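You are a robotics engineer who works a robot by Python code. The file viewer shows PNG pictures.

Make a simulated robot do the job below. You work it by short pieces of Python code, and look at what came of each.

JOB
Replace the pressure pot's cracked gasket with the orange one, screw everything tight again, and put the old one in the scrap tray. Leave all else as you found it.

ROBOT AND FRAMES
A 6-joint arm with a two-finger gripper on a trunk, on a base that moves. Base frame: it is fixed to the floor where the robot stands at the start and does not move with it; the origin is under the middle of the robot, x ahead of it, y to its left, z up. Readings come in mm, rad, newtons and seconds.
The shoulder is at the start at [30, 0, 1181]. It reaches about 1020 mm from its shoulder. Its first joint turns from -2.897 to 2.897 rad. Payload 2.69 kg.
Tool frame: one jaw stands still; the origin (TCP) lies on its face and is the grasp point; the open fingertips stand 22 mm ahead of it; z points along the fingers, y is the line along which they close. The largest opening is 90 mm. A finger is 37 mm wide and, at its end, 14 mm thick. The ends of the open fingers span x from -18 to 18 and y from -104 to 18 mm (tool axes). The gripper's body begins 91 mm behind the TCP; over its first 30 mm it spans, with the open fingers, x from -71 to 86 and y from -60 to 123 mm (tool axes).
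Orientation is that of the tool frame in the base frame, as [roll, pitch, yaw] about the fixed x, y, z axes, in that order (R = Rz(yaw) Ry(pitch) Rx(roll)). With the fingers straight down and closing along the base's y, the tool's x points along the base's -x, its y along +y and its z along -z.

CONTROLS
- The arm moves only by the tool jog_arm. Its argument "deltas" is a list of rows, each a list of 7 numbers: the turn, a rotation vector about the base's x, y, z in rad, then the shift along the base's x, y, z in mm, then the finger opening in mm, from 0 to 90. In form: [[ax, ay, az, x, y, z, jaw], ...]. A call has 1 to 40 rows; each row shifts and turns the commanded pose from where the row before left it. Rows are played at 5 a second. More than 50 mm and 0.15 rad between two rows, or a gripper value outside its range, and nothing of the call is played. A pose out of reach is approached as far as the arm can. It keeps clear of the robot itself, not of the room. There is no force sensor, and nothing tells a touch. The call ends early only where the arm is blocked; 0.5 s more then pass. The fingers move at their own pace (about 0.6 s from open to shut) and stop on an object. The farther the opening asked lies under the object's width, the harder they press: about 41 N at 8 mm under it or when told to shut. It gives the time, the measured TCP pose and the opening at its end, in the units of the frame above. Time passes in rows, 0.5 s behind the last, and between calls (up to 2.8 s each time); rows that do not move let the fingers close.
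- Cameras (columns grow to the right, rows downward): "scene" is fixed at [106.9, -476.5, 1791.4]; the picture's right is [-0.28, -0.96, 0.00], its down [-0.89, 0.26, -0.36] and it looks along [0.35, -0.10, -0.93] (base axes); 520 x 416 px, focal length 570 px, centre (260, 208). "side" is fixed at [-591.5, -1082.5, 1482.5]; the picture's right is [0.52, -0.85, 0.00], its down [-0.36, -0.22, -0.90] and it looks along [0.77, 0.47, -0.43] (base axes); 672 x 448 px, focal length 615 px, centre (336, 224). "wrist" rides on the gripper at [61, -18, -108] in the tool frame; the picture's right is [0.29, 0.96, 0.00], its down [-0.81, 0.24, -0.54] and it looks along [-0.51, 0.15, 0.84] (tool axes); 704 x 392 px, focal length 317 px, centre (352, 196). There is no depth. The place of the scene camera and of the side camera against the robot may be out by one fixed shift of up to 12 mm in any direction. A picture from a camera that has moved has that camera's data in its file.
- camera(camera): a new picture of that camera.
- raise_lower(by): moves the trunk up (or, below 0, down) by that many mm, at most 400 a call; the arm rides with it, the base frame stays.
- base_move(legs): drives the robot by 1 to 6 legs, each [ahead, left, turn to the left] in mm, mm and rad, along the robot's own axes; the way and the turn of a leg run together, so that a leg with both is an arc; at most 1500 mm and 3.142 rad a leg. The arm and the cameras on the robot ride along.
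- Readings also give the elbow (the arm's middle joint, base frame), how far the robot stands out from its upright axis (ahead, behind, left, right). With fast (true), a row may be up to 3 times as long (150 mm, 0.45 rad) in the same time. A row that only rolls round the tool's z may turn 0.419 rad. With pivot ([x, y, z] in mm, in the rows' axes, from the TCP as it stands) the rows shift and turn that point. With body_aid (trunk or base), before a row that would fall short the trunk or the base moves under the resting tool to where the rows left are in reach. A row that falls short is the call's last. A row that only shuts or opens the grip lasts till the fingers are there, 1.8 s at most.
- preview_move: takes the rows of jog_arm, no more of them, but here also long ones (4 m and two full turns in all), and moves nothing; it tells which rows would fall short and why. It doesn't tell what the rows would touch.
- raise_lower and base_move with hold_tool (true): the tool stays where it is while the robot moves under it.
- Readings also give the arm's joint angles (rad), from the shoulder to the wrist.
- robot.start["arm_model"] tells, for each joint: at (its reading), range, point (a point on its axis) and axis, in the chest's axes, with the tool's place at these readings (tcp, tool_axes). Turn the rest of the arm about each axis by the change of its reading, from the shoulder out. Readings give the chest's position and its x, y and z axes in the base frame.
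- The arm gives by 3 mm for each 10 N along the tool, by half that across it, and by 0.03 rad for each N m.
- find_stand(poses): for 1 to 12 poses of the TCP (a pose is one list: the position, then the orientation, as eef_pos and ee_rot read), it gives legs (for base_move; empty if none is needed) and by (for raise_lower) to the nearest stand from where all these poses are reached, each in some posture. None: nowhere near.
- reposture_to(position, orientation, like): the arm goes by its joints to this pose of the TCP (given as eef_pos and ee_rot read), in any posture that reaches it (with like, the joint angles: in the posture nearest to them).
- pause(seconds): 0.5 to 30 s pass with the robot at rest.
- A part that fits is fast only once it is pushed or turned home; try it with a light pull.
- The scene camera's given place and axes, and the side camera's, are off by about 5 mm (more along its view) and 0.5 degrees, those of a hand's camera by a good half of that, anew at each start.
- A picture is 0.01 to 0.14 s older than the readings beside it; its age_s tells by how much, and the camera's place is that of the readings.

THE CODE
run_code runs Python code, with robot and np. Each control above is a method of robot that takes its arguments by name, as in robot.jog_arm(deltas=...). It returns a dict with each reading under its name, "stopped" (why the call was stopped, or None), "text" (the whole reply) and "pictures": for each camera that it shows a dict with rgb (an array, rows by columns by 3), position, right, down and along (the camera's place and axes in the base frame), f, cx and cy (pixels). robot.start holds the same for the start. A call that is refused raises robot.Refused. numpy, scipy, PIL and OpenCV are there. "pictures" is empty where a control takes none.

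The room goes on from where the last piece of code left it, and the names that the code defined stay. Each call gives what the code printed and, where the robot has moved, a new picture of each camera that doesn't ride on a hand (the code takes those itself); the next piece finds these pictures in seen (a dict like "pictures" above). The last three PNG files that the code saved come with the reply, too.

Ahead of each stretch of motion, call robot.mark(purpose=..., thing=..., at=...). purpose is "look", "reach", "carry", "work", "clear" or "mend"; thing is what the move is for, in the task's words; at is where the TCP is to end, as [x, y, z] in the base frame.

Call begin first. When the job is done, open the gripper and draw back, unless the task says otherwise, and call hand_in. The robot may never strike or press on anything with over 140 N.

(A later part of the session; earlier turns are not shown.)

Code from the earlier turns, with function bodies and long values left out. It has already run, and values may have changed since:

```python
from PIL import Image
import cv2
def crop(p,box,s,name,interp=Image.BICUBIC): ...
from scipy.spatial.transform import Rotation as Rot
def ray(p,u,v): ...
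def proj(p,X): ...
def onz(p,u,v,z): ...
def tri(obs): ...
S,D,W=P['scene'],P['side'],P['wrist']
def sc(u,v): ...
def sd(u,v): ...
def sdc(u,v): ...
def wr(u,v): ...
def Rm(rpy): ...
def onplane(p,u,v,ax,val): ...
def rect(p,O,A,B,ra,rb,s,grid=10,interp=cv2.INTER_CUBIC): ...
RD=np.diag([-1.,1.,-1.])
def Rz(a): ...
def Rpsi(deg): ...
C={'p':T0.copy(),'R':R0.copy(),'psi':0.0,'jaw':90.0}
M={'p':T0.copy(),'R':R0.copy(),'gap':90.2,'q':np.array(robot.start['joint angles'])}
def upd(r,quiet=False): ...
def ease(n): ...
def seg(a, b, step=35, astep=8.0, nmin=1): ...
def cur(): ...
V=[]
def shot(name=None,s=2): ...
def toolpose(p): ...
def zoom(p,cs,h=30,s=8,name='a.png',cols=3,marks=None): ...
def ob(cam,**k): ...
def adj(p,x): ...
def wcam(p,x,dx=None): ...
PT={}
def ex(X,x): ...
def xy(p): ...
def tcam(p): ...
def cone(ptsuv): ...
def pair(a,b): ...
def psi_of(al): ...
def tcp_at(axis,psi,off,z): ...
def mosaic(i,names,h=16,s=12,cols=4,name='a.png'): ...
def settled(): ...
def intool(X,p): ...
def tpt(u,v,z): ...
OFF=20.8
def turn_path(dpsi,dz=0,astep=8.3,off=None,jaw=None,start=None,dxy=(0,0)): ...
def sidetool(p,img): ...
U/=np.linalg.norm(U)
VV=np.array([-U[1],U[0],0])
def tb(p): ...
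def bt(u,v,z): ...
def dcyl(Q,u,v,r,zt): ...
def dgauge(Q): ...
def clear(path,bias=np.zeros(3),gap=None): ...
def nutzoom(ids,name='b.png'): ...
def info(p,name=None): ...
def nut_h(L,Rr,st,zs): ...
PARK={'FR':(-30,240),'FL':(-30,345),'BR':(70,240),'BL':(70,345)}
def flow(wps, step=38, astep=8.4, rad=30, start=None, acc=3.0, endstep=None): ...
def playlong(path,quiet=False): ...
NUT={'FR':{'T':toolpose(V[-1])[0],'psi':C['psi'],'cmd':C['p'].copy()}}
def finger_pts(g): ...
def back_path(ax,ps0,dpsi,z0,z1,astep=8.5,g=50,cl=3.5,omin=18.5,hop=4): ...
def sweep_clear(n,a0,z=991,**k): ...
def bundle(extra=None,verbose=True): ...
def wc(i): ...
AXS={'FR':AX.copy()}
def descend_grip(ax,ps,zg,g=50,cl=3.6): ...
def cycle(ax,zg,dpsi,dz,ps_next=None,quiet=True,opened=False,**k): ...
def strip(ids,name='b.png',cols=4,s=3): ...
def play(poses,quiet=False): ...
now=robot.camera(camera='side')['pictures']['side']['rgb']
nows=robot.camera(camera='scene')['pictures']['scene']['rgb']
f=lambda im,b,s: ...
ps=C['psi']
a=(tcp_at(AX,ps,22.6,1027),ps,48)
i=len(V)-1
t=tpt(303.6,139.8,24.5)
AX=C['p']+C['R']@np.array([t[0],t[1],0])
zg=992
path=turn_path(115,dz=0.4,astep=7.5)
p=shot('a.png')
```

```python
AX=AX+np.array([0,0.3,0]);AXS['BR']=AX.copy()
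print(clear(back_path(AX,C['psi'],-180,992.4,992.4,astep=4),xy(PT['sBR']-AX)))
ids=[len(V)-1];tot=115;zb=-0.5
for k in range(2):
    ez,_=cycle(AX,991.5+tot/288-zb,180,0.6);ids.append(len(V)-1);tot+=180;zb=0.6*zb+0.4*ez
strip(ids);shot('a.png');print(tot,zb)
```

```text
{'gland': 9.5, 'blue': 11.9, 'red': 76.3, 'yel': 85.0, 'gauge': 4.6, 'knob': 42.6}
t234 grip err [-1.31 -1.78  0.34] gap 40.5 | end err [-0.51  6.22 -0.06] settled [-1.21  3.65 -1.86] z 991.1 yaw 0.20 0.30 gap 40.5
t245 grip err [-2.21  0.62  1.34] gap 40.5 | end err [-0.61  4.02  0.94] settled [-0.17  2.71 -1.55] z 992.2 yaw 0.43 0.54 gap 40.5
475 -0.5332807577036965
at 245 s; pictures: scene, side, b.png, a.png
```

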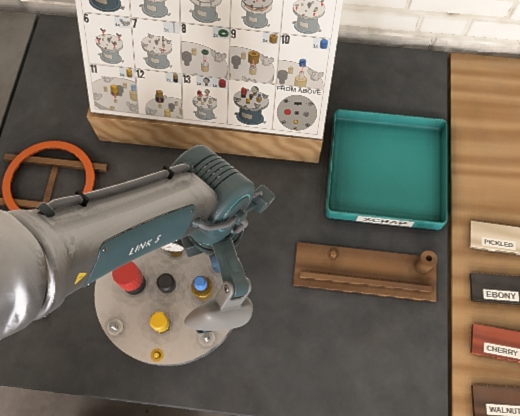

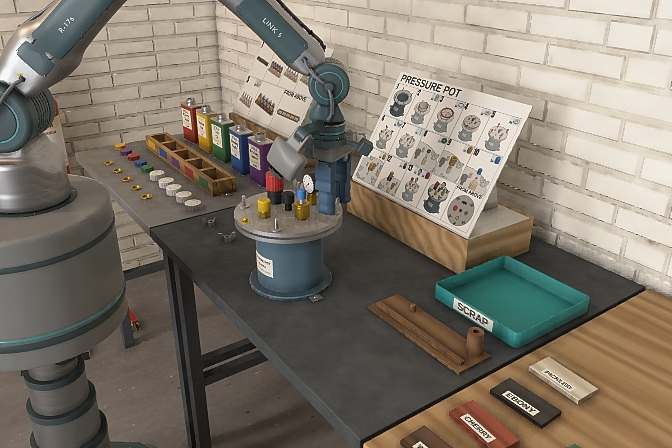

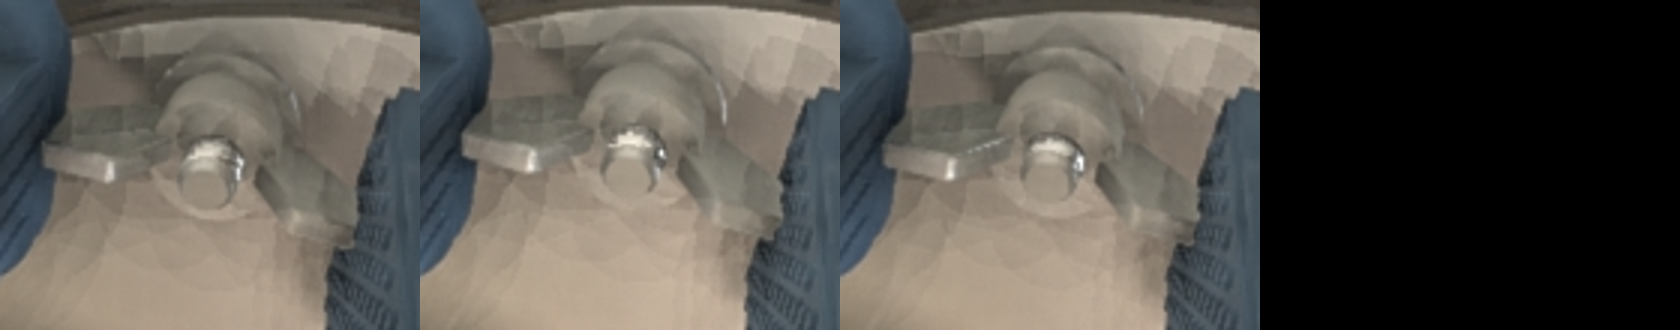

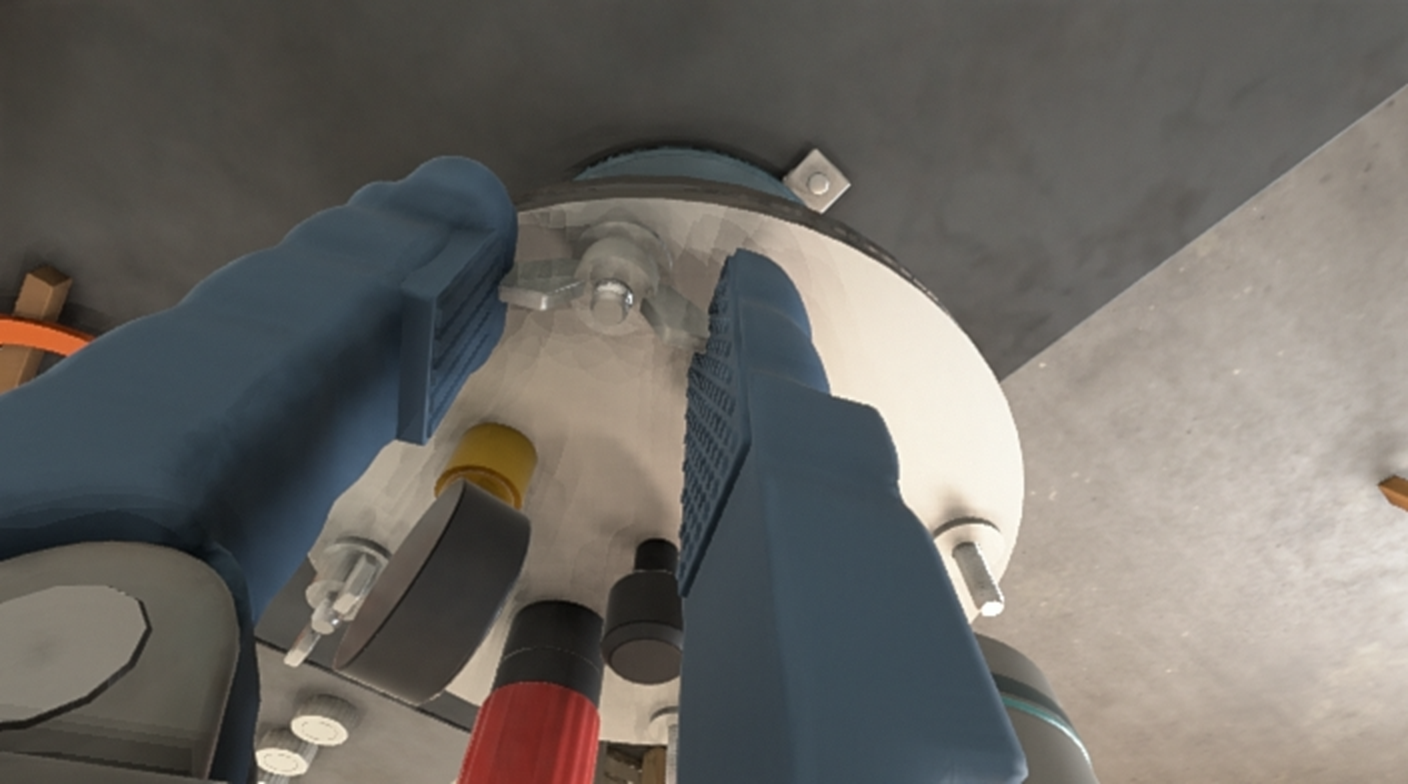

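```python
AX=AX+np.array([0.3,1.4,0]);AXS['BR']=AX.copy()
ids=[]
for k in range(5):
    ez,_=cycle(AX,991.3+tot/288-zb,180,0.6);ids.append(len(V)-1);tot+=180;zb=0.6*zb+0.4*ez
cycle(AX,990.8+tot/288-zb,112,4.5);ids.append(len(V)-1);tot+=112
strip(ids,cols=3,s=4);print(tot,zb)
```

```text
t256 grip err [-2.51  1.12  0.64] gap 40.5 | end err [-0.71  0.82  1.34] settled [-1.51 -0.07 -0.41] z 993.7 yaw 0.15 0.27 gap 40.5
t267 grip err [-1.51 -1.28  0.64] gap 40.5 | end err [-1.21  0.92  1.34] settled [-1.9   0.85  0.5 ] z 994.8 yaw 0.32 0.59 gap 40.5
t278 grip err [-2.01 -0.38  0.24] gap 40.5 | end err [-1.31  1.12  0.54] settled [-1.9   0.47 -0.02] z 994.4 yaw 0.09 0.29 gap 40.5
t289 grip err [-3.01  0.32 -0.86] gap 40.5 | end err [-1.51  0.92  0.14] settled [-1.61  0.08 -2.21] z 993.0 yaw 0.43 0.61 gap 40.5
t300 grip err [-2.61  1.12  2.04] gap 40.5 | end err [-0.61 -0.38  0.44] settled [-0.51 -1.97 -0.37] z 995.9 yaw 0.20 0.28 gap 40.5
t310 grip err [-1.51  0.32  1.34] gap 40.5 | end err [-0.21  0.12  1.94] settled [-2.7   1.2  -0.45] z 999.7 yaw 0.15 0.25 gap 40.5
1487 -0.13679541749347243
at 310 s; pictures: scene, side, b.png
```

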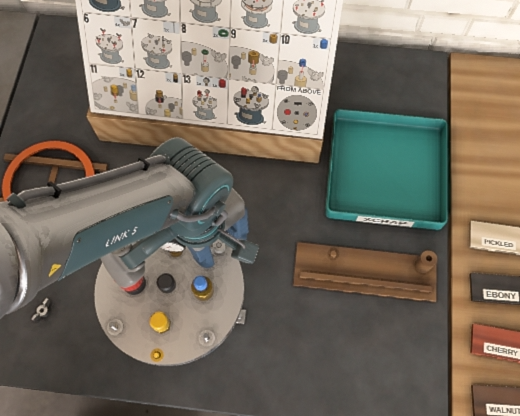

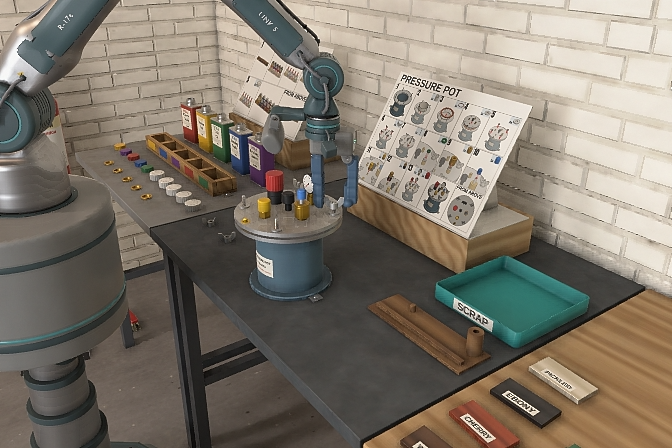

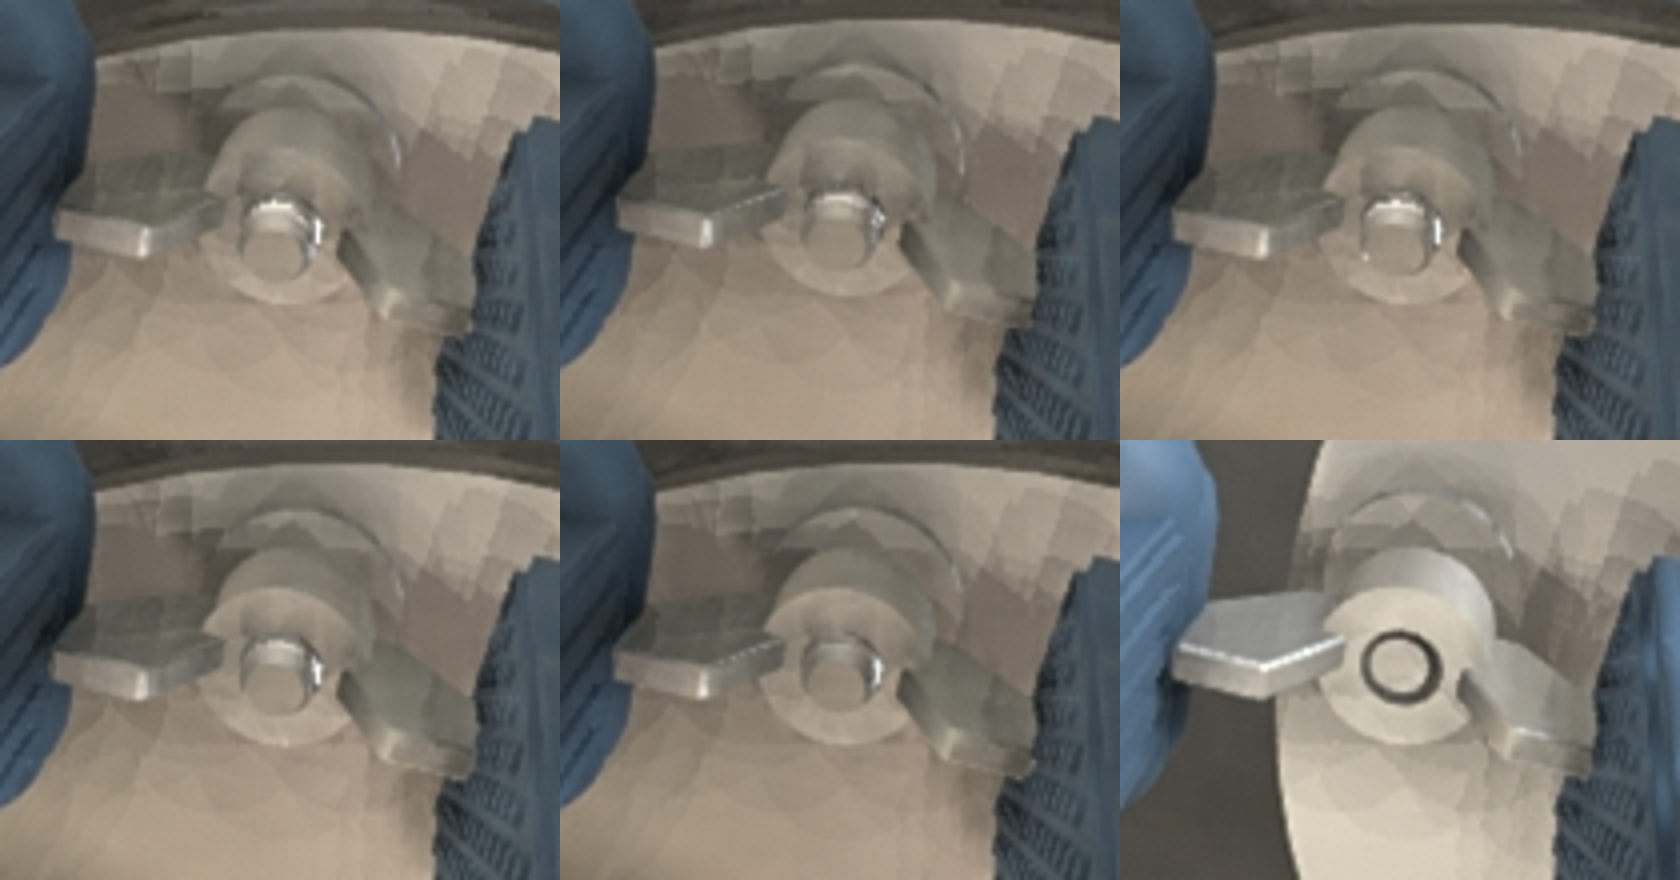

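```python
ps=C['psi'];ax=bt(*PARK['BR'],0);ps2=42
robot.mark(purpose='carry',thing='back right wing nut',at=list(map(float,tcp_at(ax,ps2,OFF,823))))
path=seg(cur(),(C['p']+[0,0,24],ps,28),step=9)[:-1]
path+=flow([(np.r_[C['p'][:2],1082],ps,28),(tcp_at(ax,ps2,OFF,1082),ps2,28),(tcp_at(ax,ps2,OFF,833),ps2,28)],rad=[22,70],start=path[-1],endstep=6)
c=clear(path,xy(PT['sBR']-AX),gap=40.3);print(len(path),c);assert min(c.values())>3
play(path);p=shot('a.png');info(p)
```

```text
21 {'gland': 14.2, 'blue': 21.2, 'red': 36.4, 'yel': 86.6, 'gauge': 8.5, 'knob': 41.6}
t314.3 pos [ 478.3 -184.5  834.1] psi 42.0 err [-0.11 -0.28  1.14] rot err(deg) [-0.07 -0.06 -0.08] gap 40.5 q1 0.39 q7 -1.12 
   settled [ 476.52 -184.94  831.38] err [-1.88 -0.71 -1.59] yaw err -0.01
at 314 s; pictures: scene, side, a.png
```

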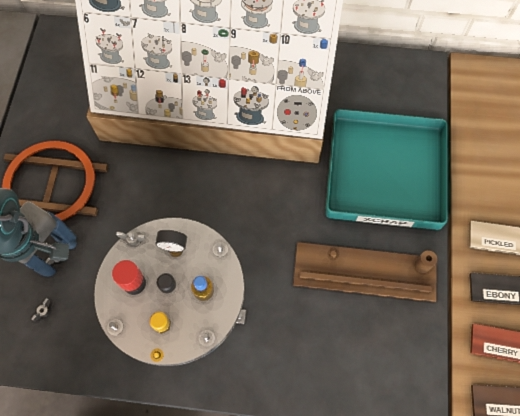

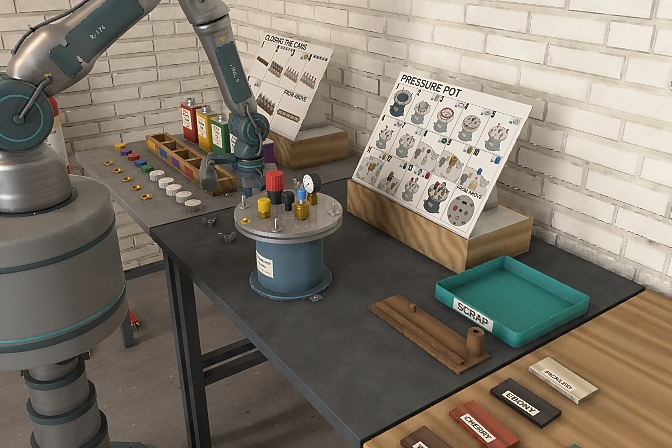

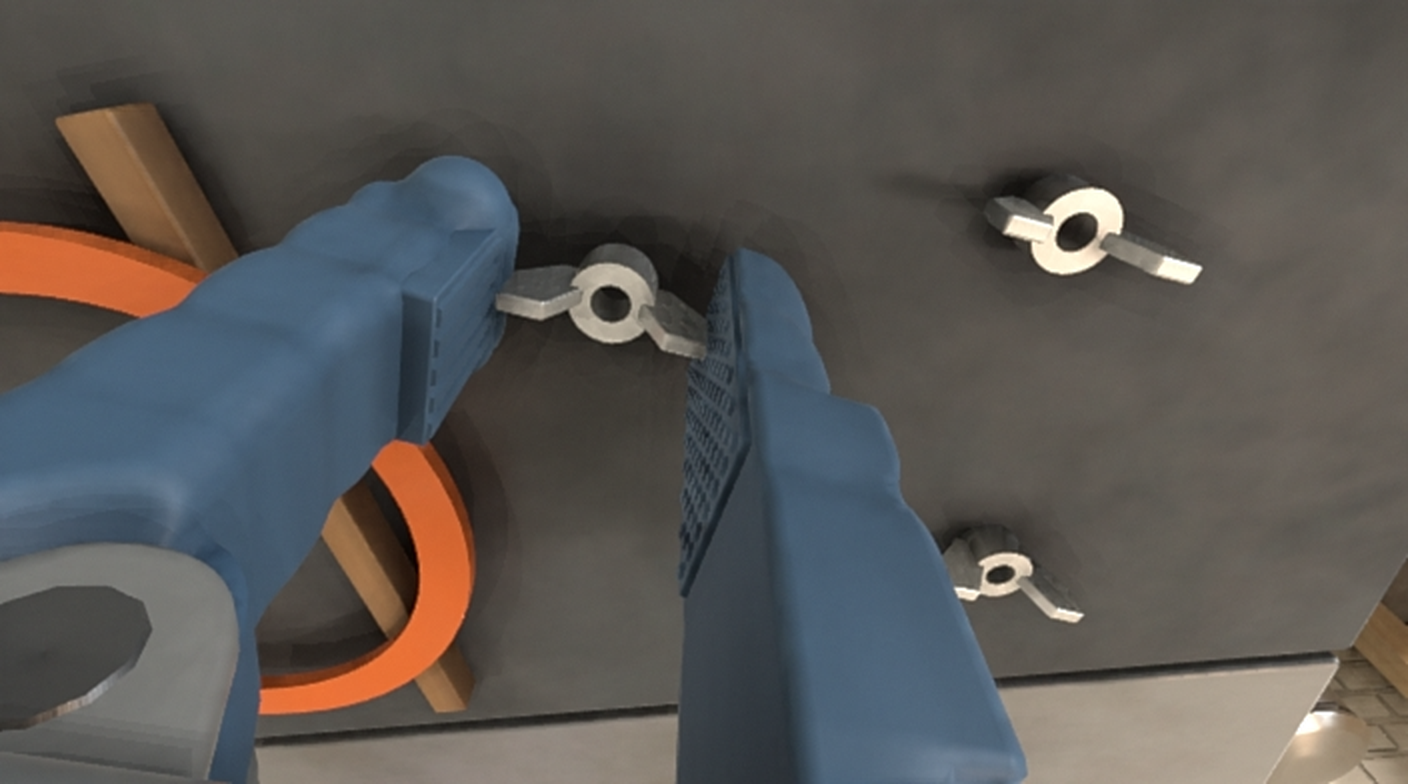

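```python
ps=C['psi']
play(seg(cur(),(np.r_[C['p'][:2],823],ps,28),step=4));p=shot();info(p)
NUT['BR']={'T':toolpose(V[-1])[0],'psi':C['psi'],'cmd':C['p'].copy()}
robot.mark(purpose='clear',thing='back right wing nut',at=list(map(float,C['p']+[0,0,35])))
y=C['R'][:,1];p0=C['p']+[0,0,2.0]
play([(p0,ps,45),(p0+y*3.5,ps,50),(p0+y*3.5+[0,0,10],ps,50),(p0+y*3.5+[0,0,30],ps,50)]);p=shot('b.png');info(p);NUT['BR']['view']=len(V)-1
robot.mark(purpose='reach',thing='back left wing nut',at=list(map(float,tcp_at(PT['sBL'],157,OFF,991))))
path=flow([(np.r_[C['p'][:2],1000],ps+20,50),(tcp_at(bt(70,200,0),80,OFF,1090),80,48),(tcp_at(bt(72,85,0),110,OFF,1090),110,48)],rad=[50,50])
c=clear(path);print(len(path),c);assert min(c.values())>10
play(path);p=shot('a.png');info(p);print(M['r']['text'])
```

```text
t315.1 pos [ 478.1 -184.   826. ] psi 42.0 err [-0.31  0.22  3.04] rot err(deg) [-0.2  -0.34 -0.14] gap 40.5 q1 0.39 q7 -1.12 
   settled [ 475.16 -184.97  823.77] err [-3.24 -0.74  0.81] yaw err -0.01 
t316.3 pos [ 475.9 -181.4  855.6] psi 42.0 err [-0.21  0.22  0.64] rot err(deg) [-0.05  0.11 -0.08] gap 49.4 q1 0.38 q7 -1.11 
   settled [ 474.59 -181.51  855.12] err [-1.51  0.12  0.15] yaw err 0.00 
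12 {'gland': 99, 'blue': 99, 'red': 46.6, 'yel': 99, 'gauge': 55.3, 'knob': 89.4}
t319.1 pos [ 413.9 -350.3 1092.3] psi 110.0 err [-0.81  0.22  2.34] rot err(deg) [ 0.46  0.07 -0.03] gap 48.2 q1 0.74 q7 -2.67 
   settled [ 413.81 -352.19 1090.25] err [-0.9  -1.67  0.29] yaw err 0.11 
clock: 319.1
eef_pos: [413.9, -350.3, 1092.3]
ee_rot: [-3.14, 0.008, -1.222]
finger_gap: 48.2
joint angles: [0.742, 0.419, 0.0, 1.829, 0.007, 0.895, -2.667]
elbow: [178.7, -136.5, 1535.9]
joints allow a turn about the tool's z of: [5.585, -0.349]
trunk travel left (down, up): [-250.0, 290.0]
robot x, y, heading: [-0.8, -3.9, -0.0]
stands out: [483.0, 270.0, 270.0, 427.0]
chest position: [2.2, -1.8, 1180.9]
chest axes: [[1.0, 0.0, -0.0022], [0.0, 1.0, 0.0019], [0.0022, -0.0019, 1.0]]
at 319 s; pictures: scene, side, b.png, a.png
```

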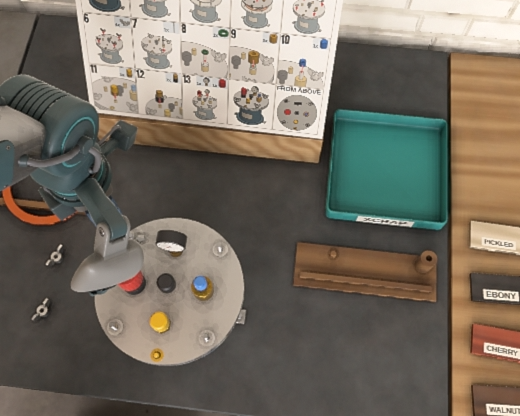

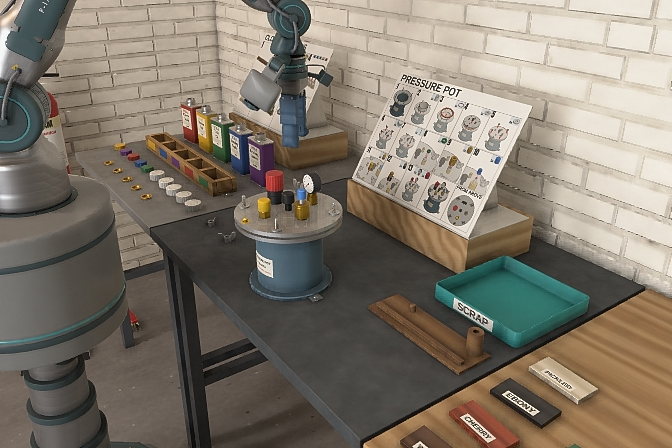

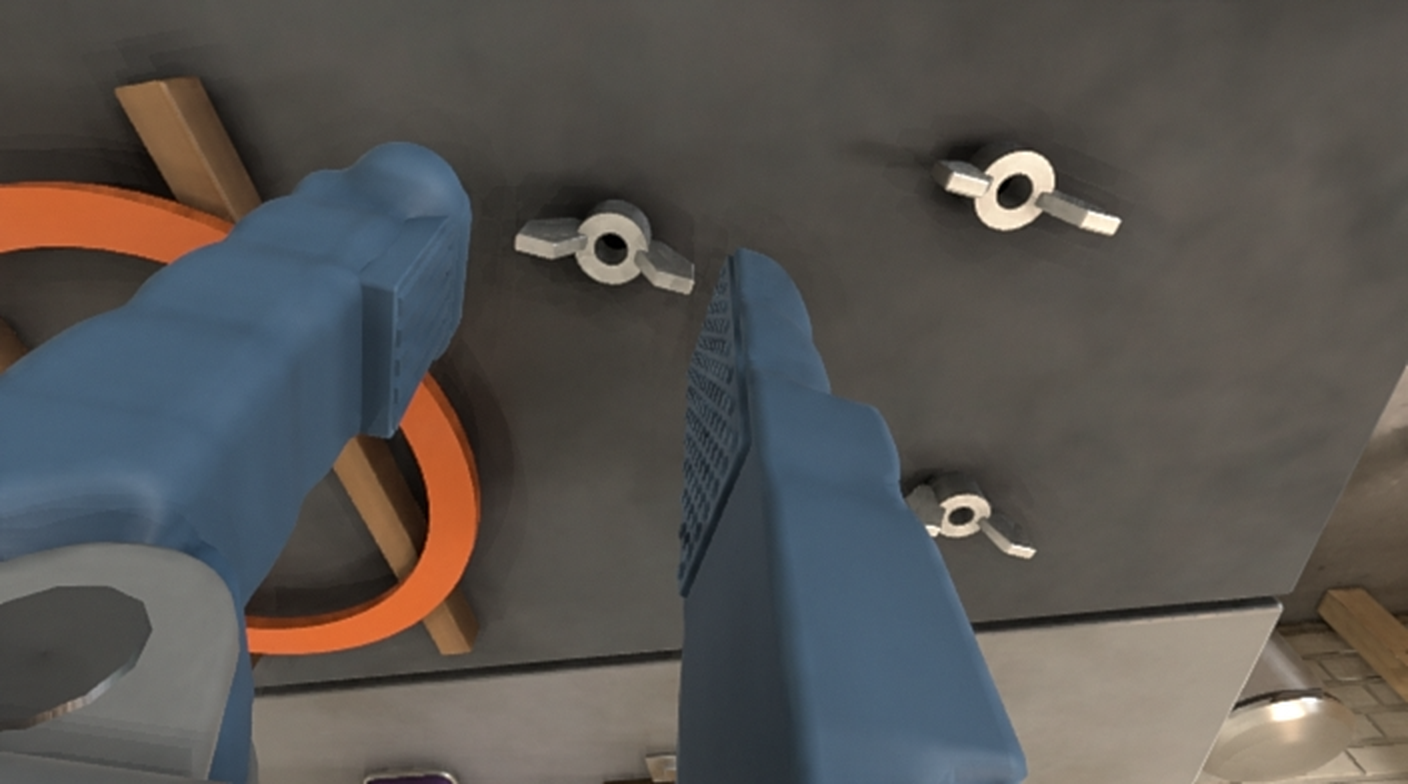

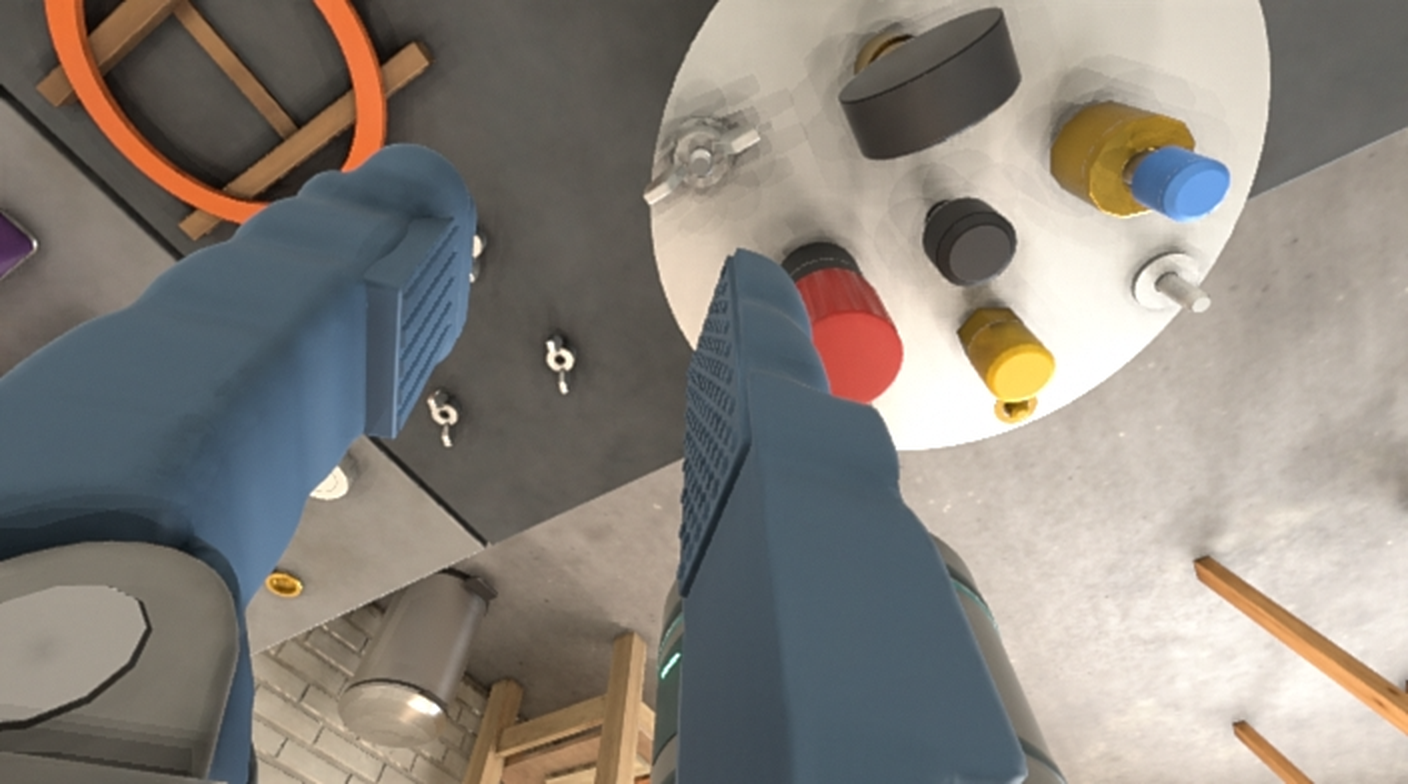

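```python
i=len(V)-1
for uv in[(600,283),(619,364)]: print(tb(onz(wc(i),*uv,0)))
def floor(j):
    im=rect(wc(j),bt(0,0,0),-VV,-U,(-700,1300),(-100,1500),0.42,grid=200)
    for (u,v) in[(-461,234),(-462,-423)]:
        cv2.circle(im,(int((-v+700)*0.42),int((-u+100)*0.42)),int(270*0.42),(255,0,0),2)
    return im
Image.fromarray(np.vstack([np.hstack([floor(i),floor(10)]),np.hstack([floor(29),floor(2)])])).save('a.png')
```

```text
[-1706.45  -447.96     0.  ]
[-2614.33  -447.52     0.  ]
at 319 s; pictures: a.png
```

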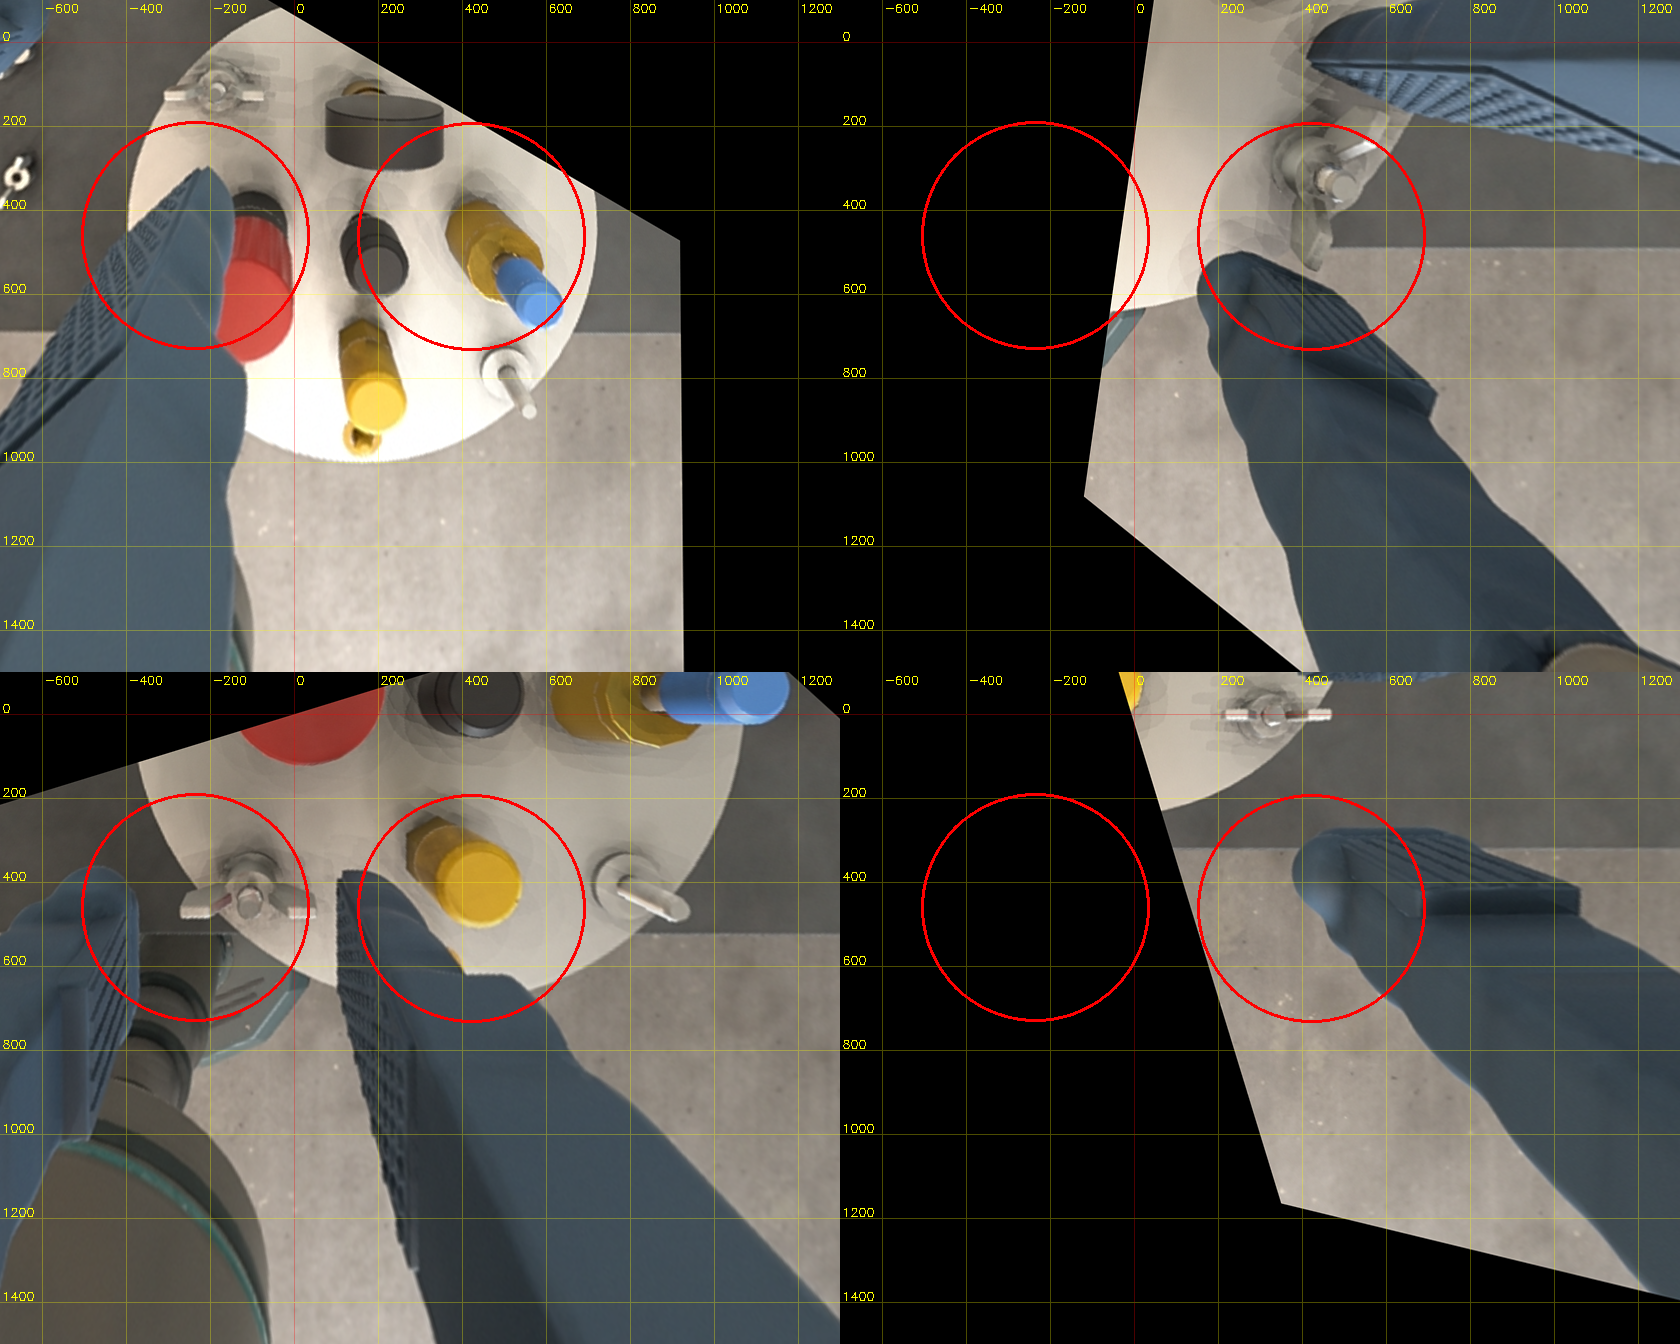

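```python
print([tb(onz(wc(1),u/2,v/2,0)) for u,v in[(537,73),(993,66)]])
def drive(u,v,hold=True):
    x,y,h=M['r']['robot x, y, heading'];d=bt(u,v,0)[:2]-[x,y]
    leg=[float(d[0]*np.cos(h)+d[1]*np.sin(h)),float(-d[0]*np.sin(h)+d[1]*np.cos(h)),0.0];print(leg)
    r=robot.base_move(legs=[leg],hold_tool=hold);upd(r);print(r['text']);x,y,h=r['robot x, y, heading'];print(tb(np.array([x,y,0.])))
drive(-464,-430)
p=shot('a.png');info(p,'sBL')
mosaic(len(V)-1,['sBL','knob','blue','sFR'],h=20,s=10,cols=4,name='c.png')
```

```text
[array([-115.1 , -407.24,    0.  ]), array([-112.35,  364.85,    0.  ])]
[-258.2694990100002, -607.4527555020943, 0.0]
t332.8 pos [ 407.2 -337.6 1090.1] psi 110.0 err [-7.51 12.92  0.14] rot err(deg) [-0.18 -0.17  0.66] gap 48.2 q1 -0.39 q7 -1.54 
clock: 332.8
eef_pos: [407.2, -337.6, 1090.1]
ee_rot: [-3.14, -0.004, -1.21]
finger_gap: 48.2
joint angles: [-0.386, 0.82, 0.0, 1.115, -0.003, 1.199, -1.538]
elbow: [63.6, -477.9, 1430.9]
trunk travel left (down, up): [-250.0, 290.0]
robot x, y, heading: [-262.6, -608.7, 0.005]
stands out: [742.0, 270.0, 313.0, 270.0]
chest position: [-259.8, -600.7, 1180.6]
chest axes: [[1.0, 0.0078, -0.0038], [-0.0078, 1.0, -0.0014], [0.0038, 0.0015, 1.0]]
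[-468.28 -428.92    0.  ]
   settled [ 406.94 -339.12 1088.55] err [-7.77 11.4  -1.41] yaw err 0.74 [ 23.5   -8.07 102.22]
{'sBL': array([352.44,  63.97]), 'knob': array([496.24, 110.26]), 'blue': array([613.14,  75.66]), 'sFR': array([609.53, 139.79])}
at 333 s; pictures: scene, side, a.png, c.png
```

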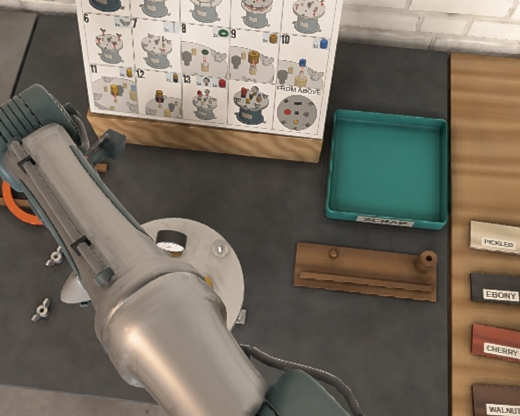

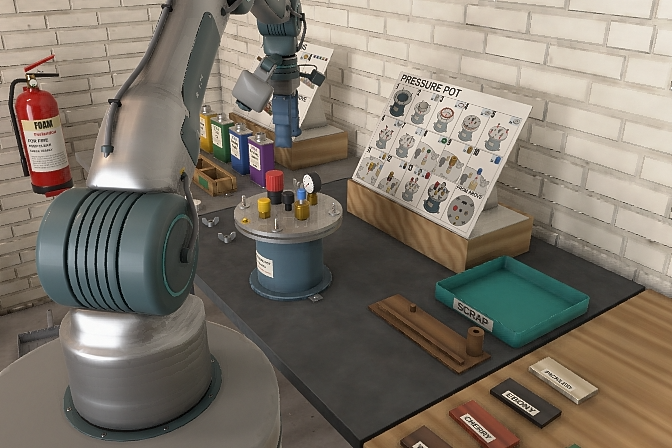

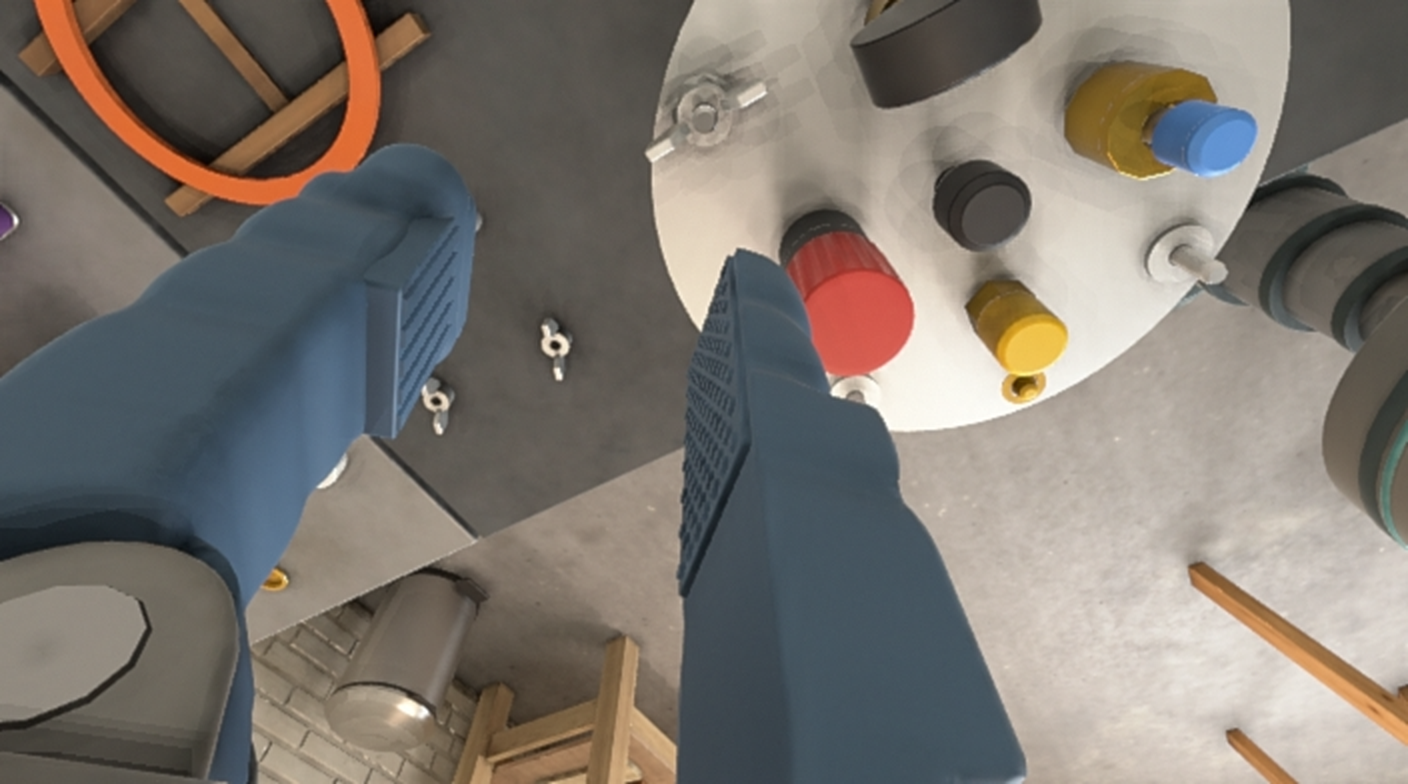

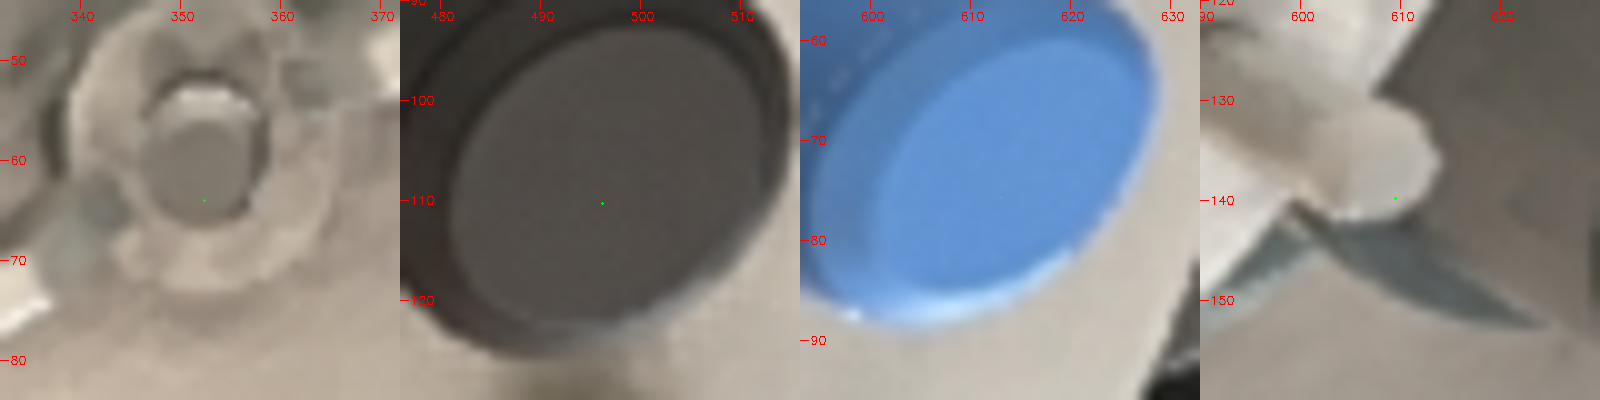

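```python
def reanchor():
    T,R=toolpose(V[-1]);C['p']=(T+M['p'])/2
    yaw=np.degrees(Rot.from_matrix(R@RD.T).as_rotvec()[2]);C['psi']+=(yaw-C['psi']+180)%360-180;C['R']=Rpsi(C['psi'])
reanchor();print(C)
ps=psi_of(90)
path=seg(cur(),(tcp_at(PT['sBL'],ps,22,1052),ps,48),astep=8.3,step=15)
c=clear(path);print(len(path),c)
play(path);p=shot('a.png');info(p,'sBL')
mosaic(len(V)-1,['sBL','knob','sBR','sFL'],h=20,s=10,cols=4,name='c.png')
```

```text
{'p': array([ 407.07, -338.36, 1089.33]), 'R': array([[ 0.35, -0.94,  0.  ],
       [-0.94, -0.35,  0.  ],
       [ 0.  ,  0.  , -1.  ]]), 'psi': np.float64(110.75263756770039), 'jaw': np.float64(48.0)}
8 {'gland': 85.8, 'blue': 87.2, 'red': 27.9, 'yel': 99, 'gauge': 11.2, 'knob': 55.4}
t335.3 pos [ 412.7 -380.8 1053.1] psi 157.3 err [-1.67 -2.04  1.07] rot err(deg) [ 0.19 -0.08 -0.2 ] gap 48.2 q1 -0.32 q7 -2.42 
   settled [ 414.33 -380.6  1052.45] err [-0.05 -1.84  0.43] yaw err -0.06 [ -0.69 -23.57  66.14]
{'sBL': array([313.1, 111.3]), 'knob': array([385.88, 241.38]), 'sBR': array([522.04, 173.13]), 'sFL': array([274.01, 274.08])}
at 335 s; pictures: scene, side, a.png, c.png
```

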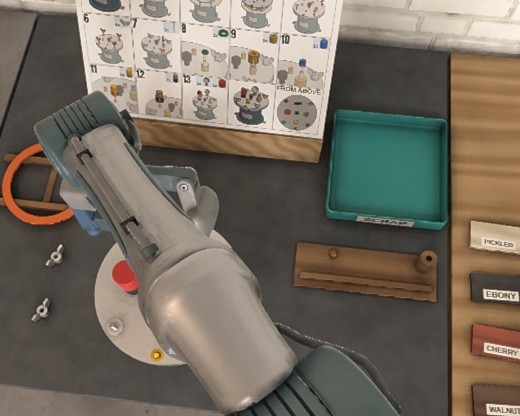

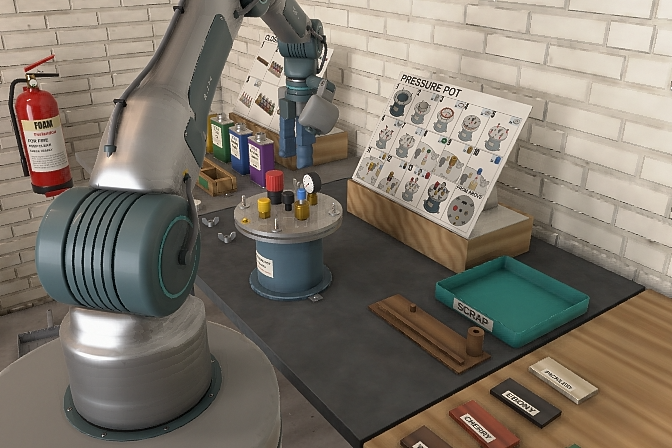

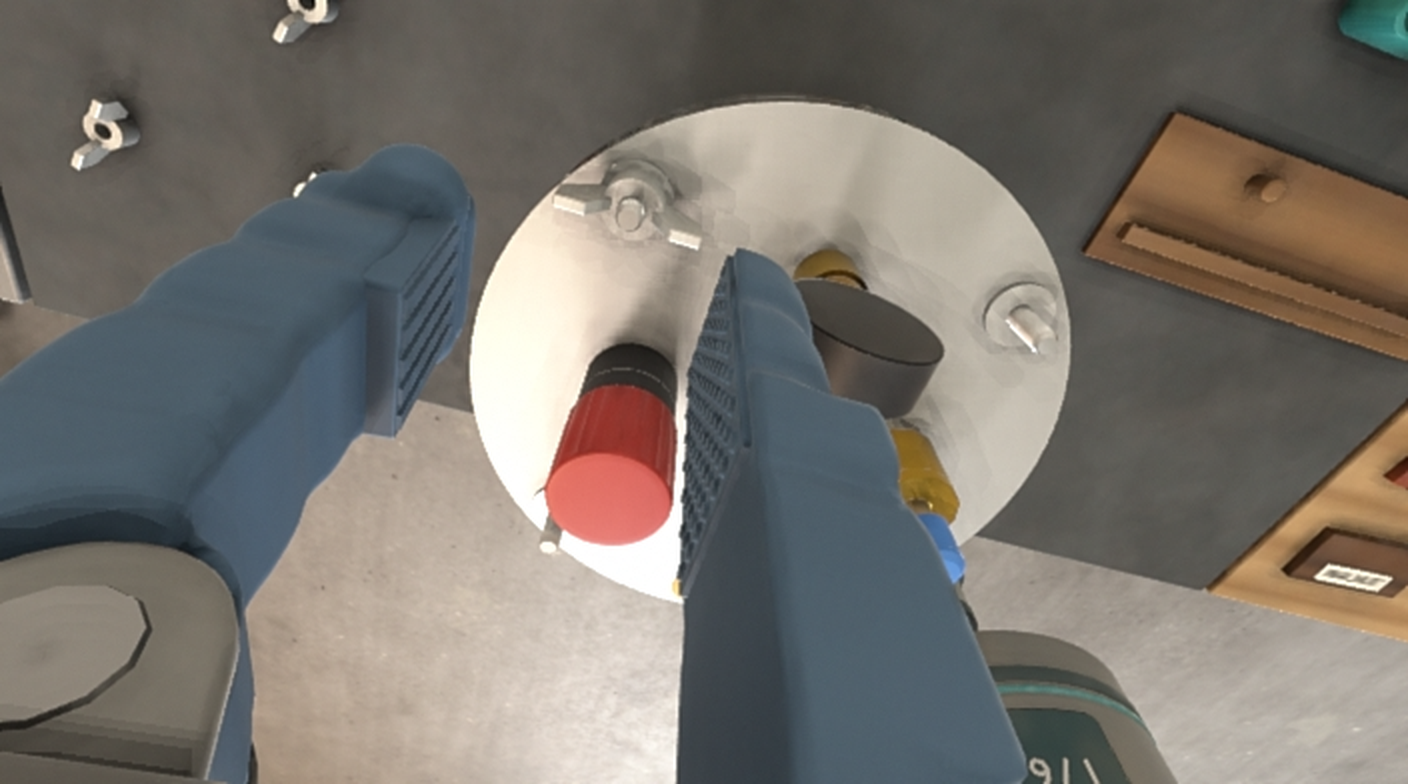

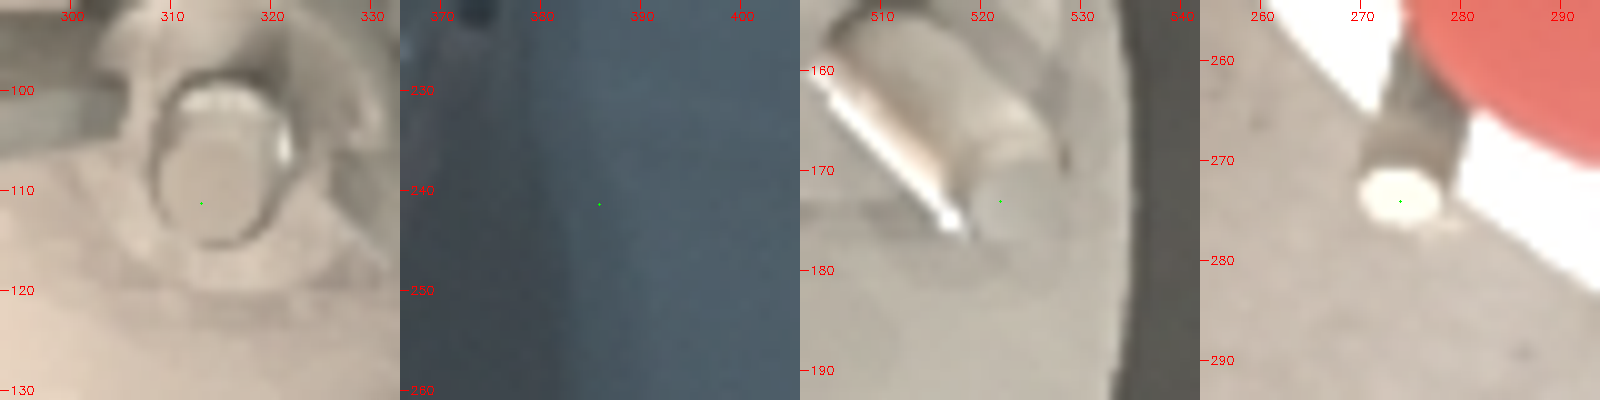

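```python
t=tpt(314.2,110.2,66.2);print(t)
AX=C['p']+C['R']@np.array([t[0],t[1],0]);print(AX,PT['sBL']-AX)
play(seg(cur(),(tcp_at(AX,ps,22.0,1013),ps,48),step=8));p=shot('a.png');info(p,'sBL')
mosaic(len(V)-1,['sBL','sBR'],h=24,s=10,cols=2,name='c.png')
```

```text
[  0.06 -23.14  66.2 ]
[ 423.37 -357.44 1052.03] [ -0.54  -0.99 -65.66]
t337.2 pos [ 413.8 -379.5 1014.5] psi 157.3 err [-1.07 -1.74  1.47] rot err(deg) [ 0.19 -0.08 -0.2 ] gap 48.2 q1 -0.32 q7 -2.42 
   settled [ 415.28 -381.05 1013.02] err [ 0.41 -3.29 -0.01] yaw err 0.15 [ -1.67 -23.76  26.68]
{'sBL': array([302.86, 139.88]), 'sBR': array([554.2 , 211.19])}
at 337 s; pictures: scene, side, a.png, c.png
```

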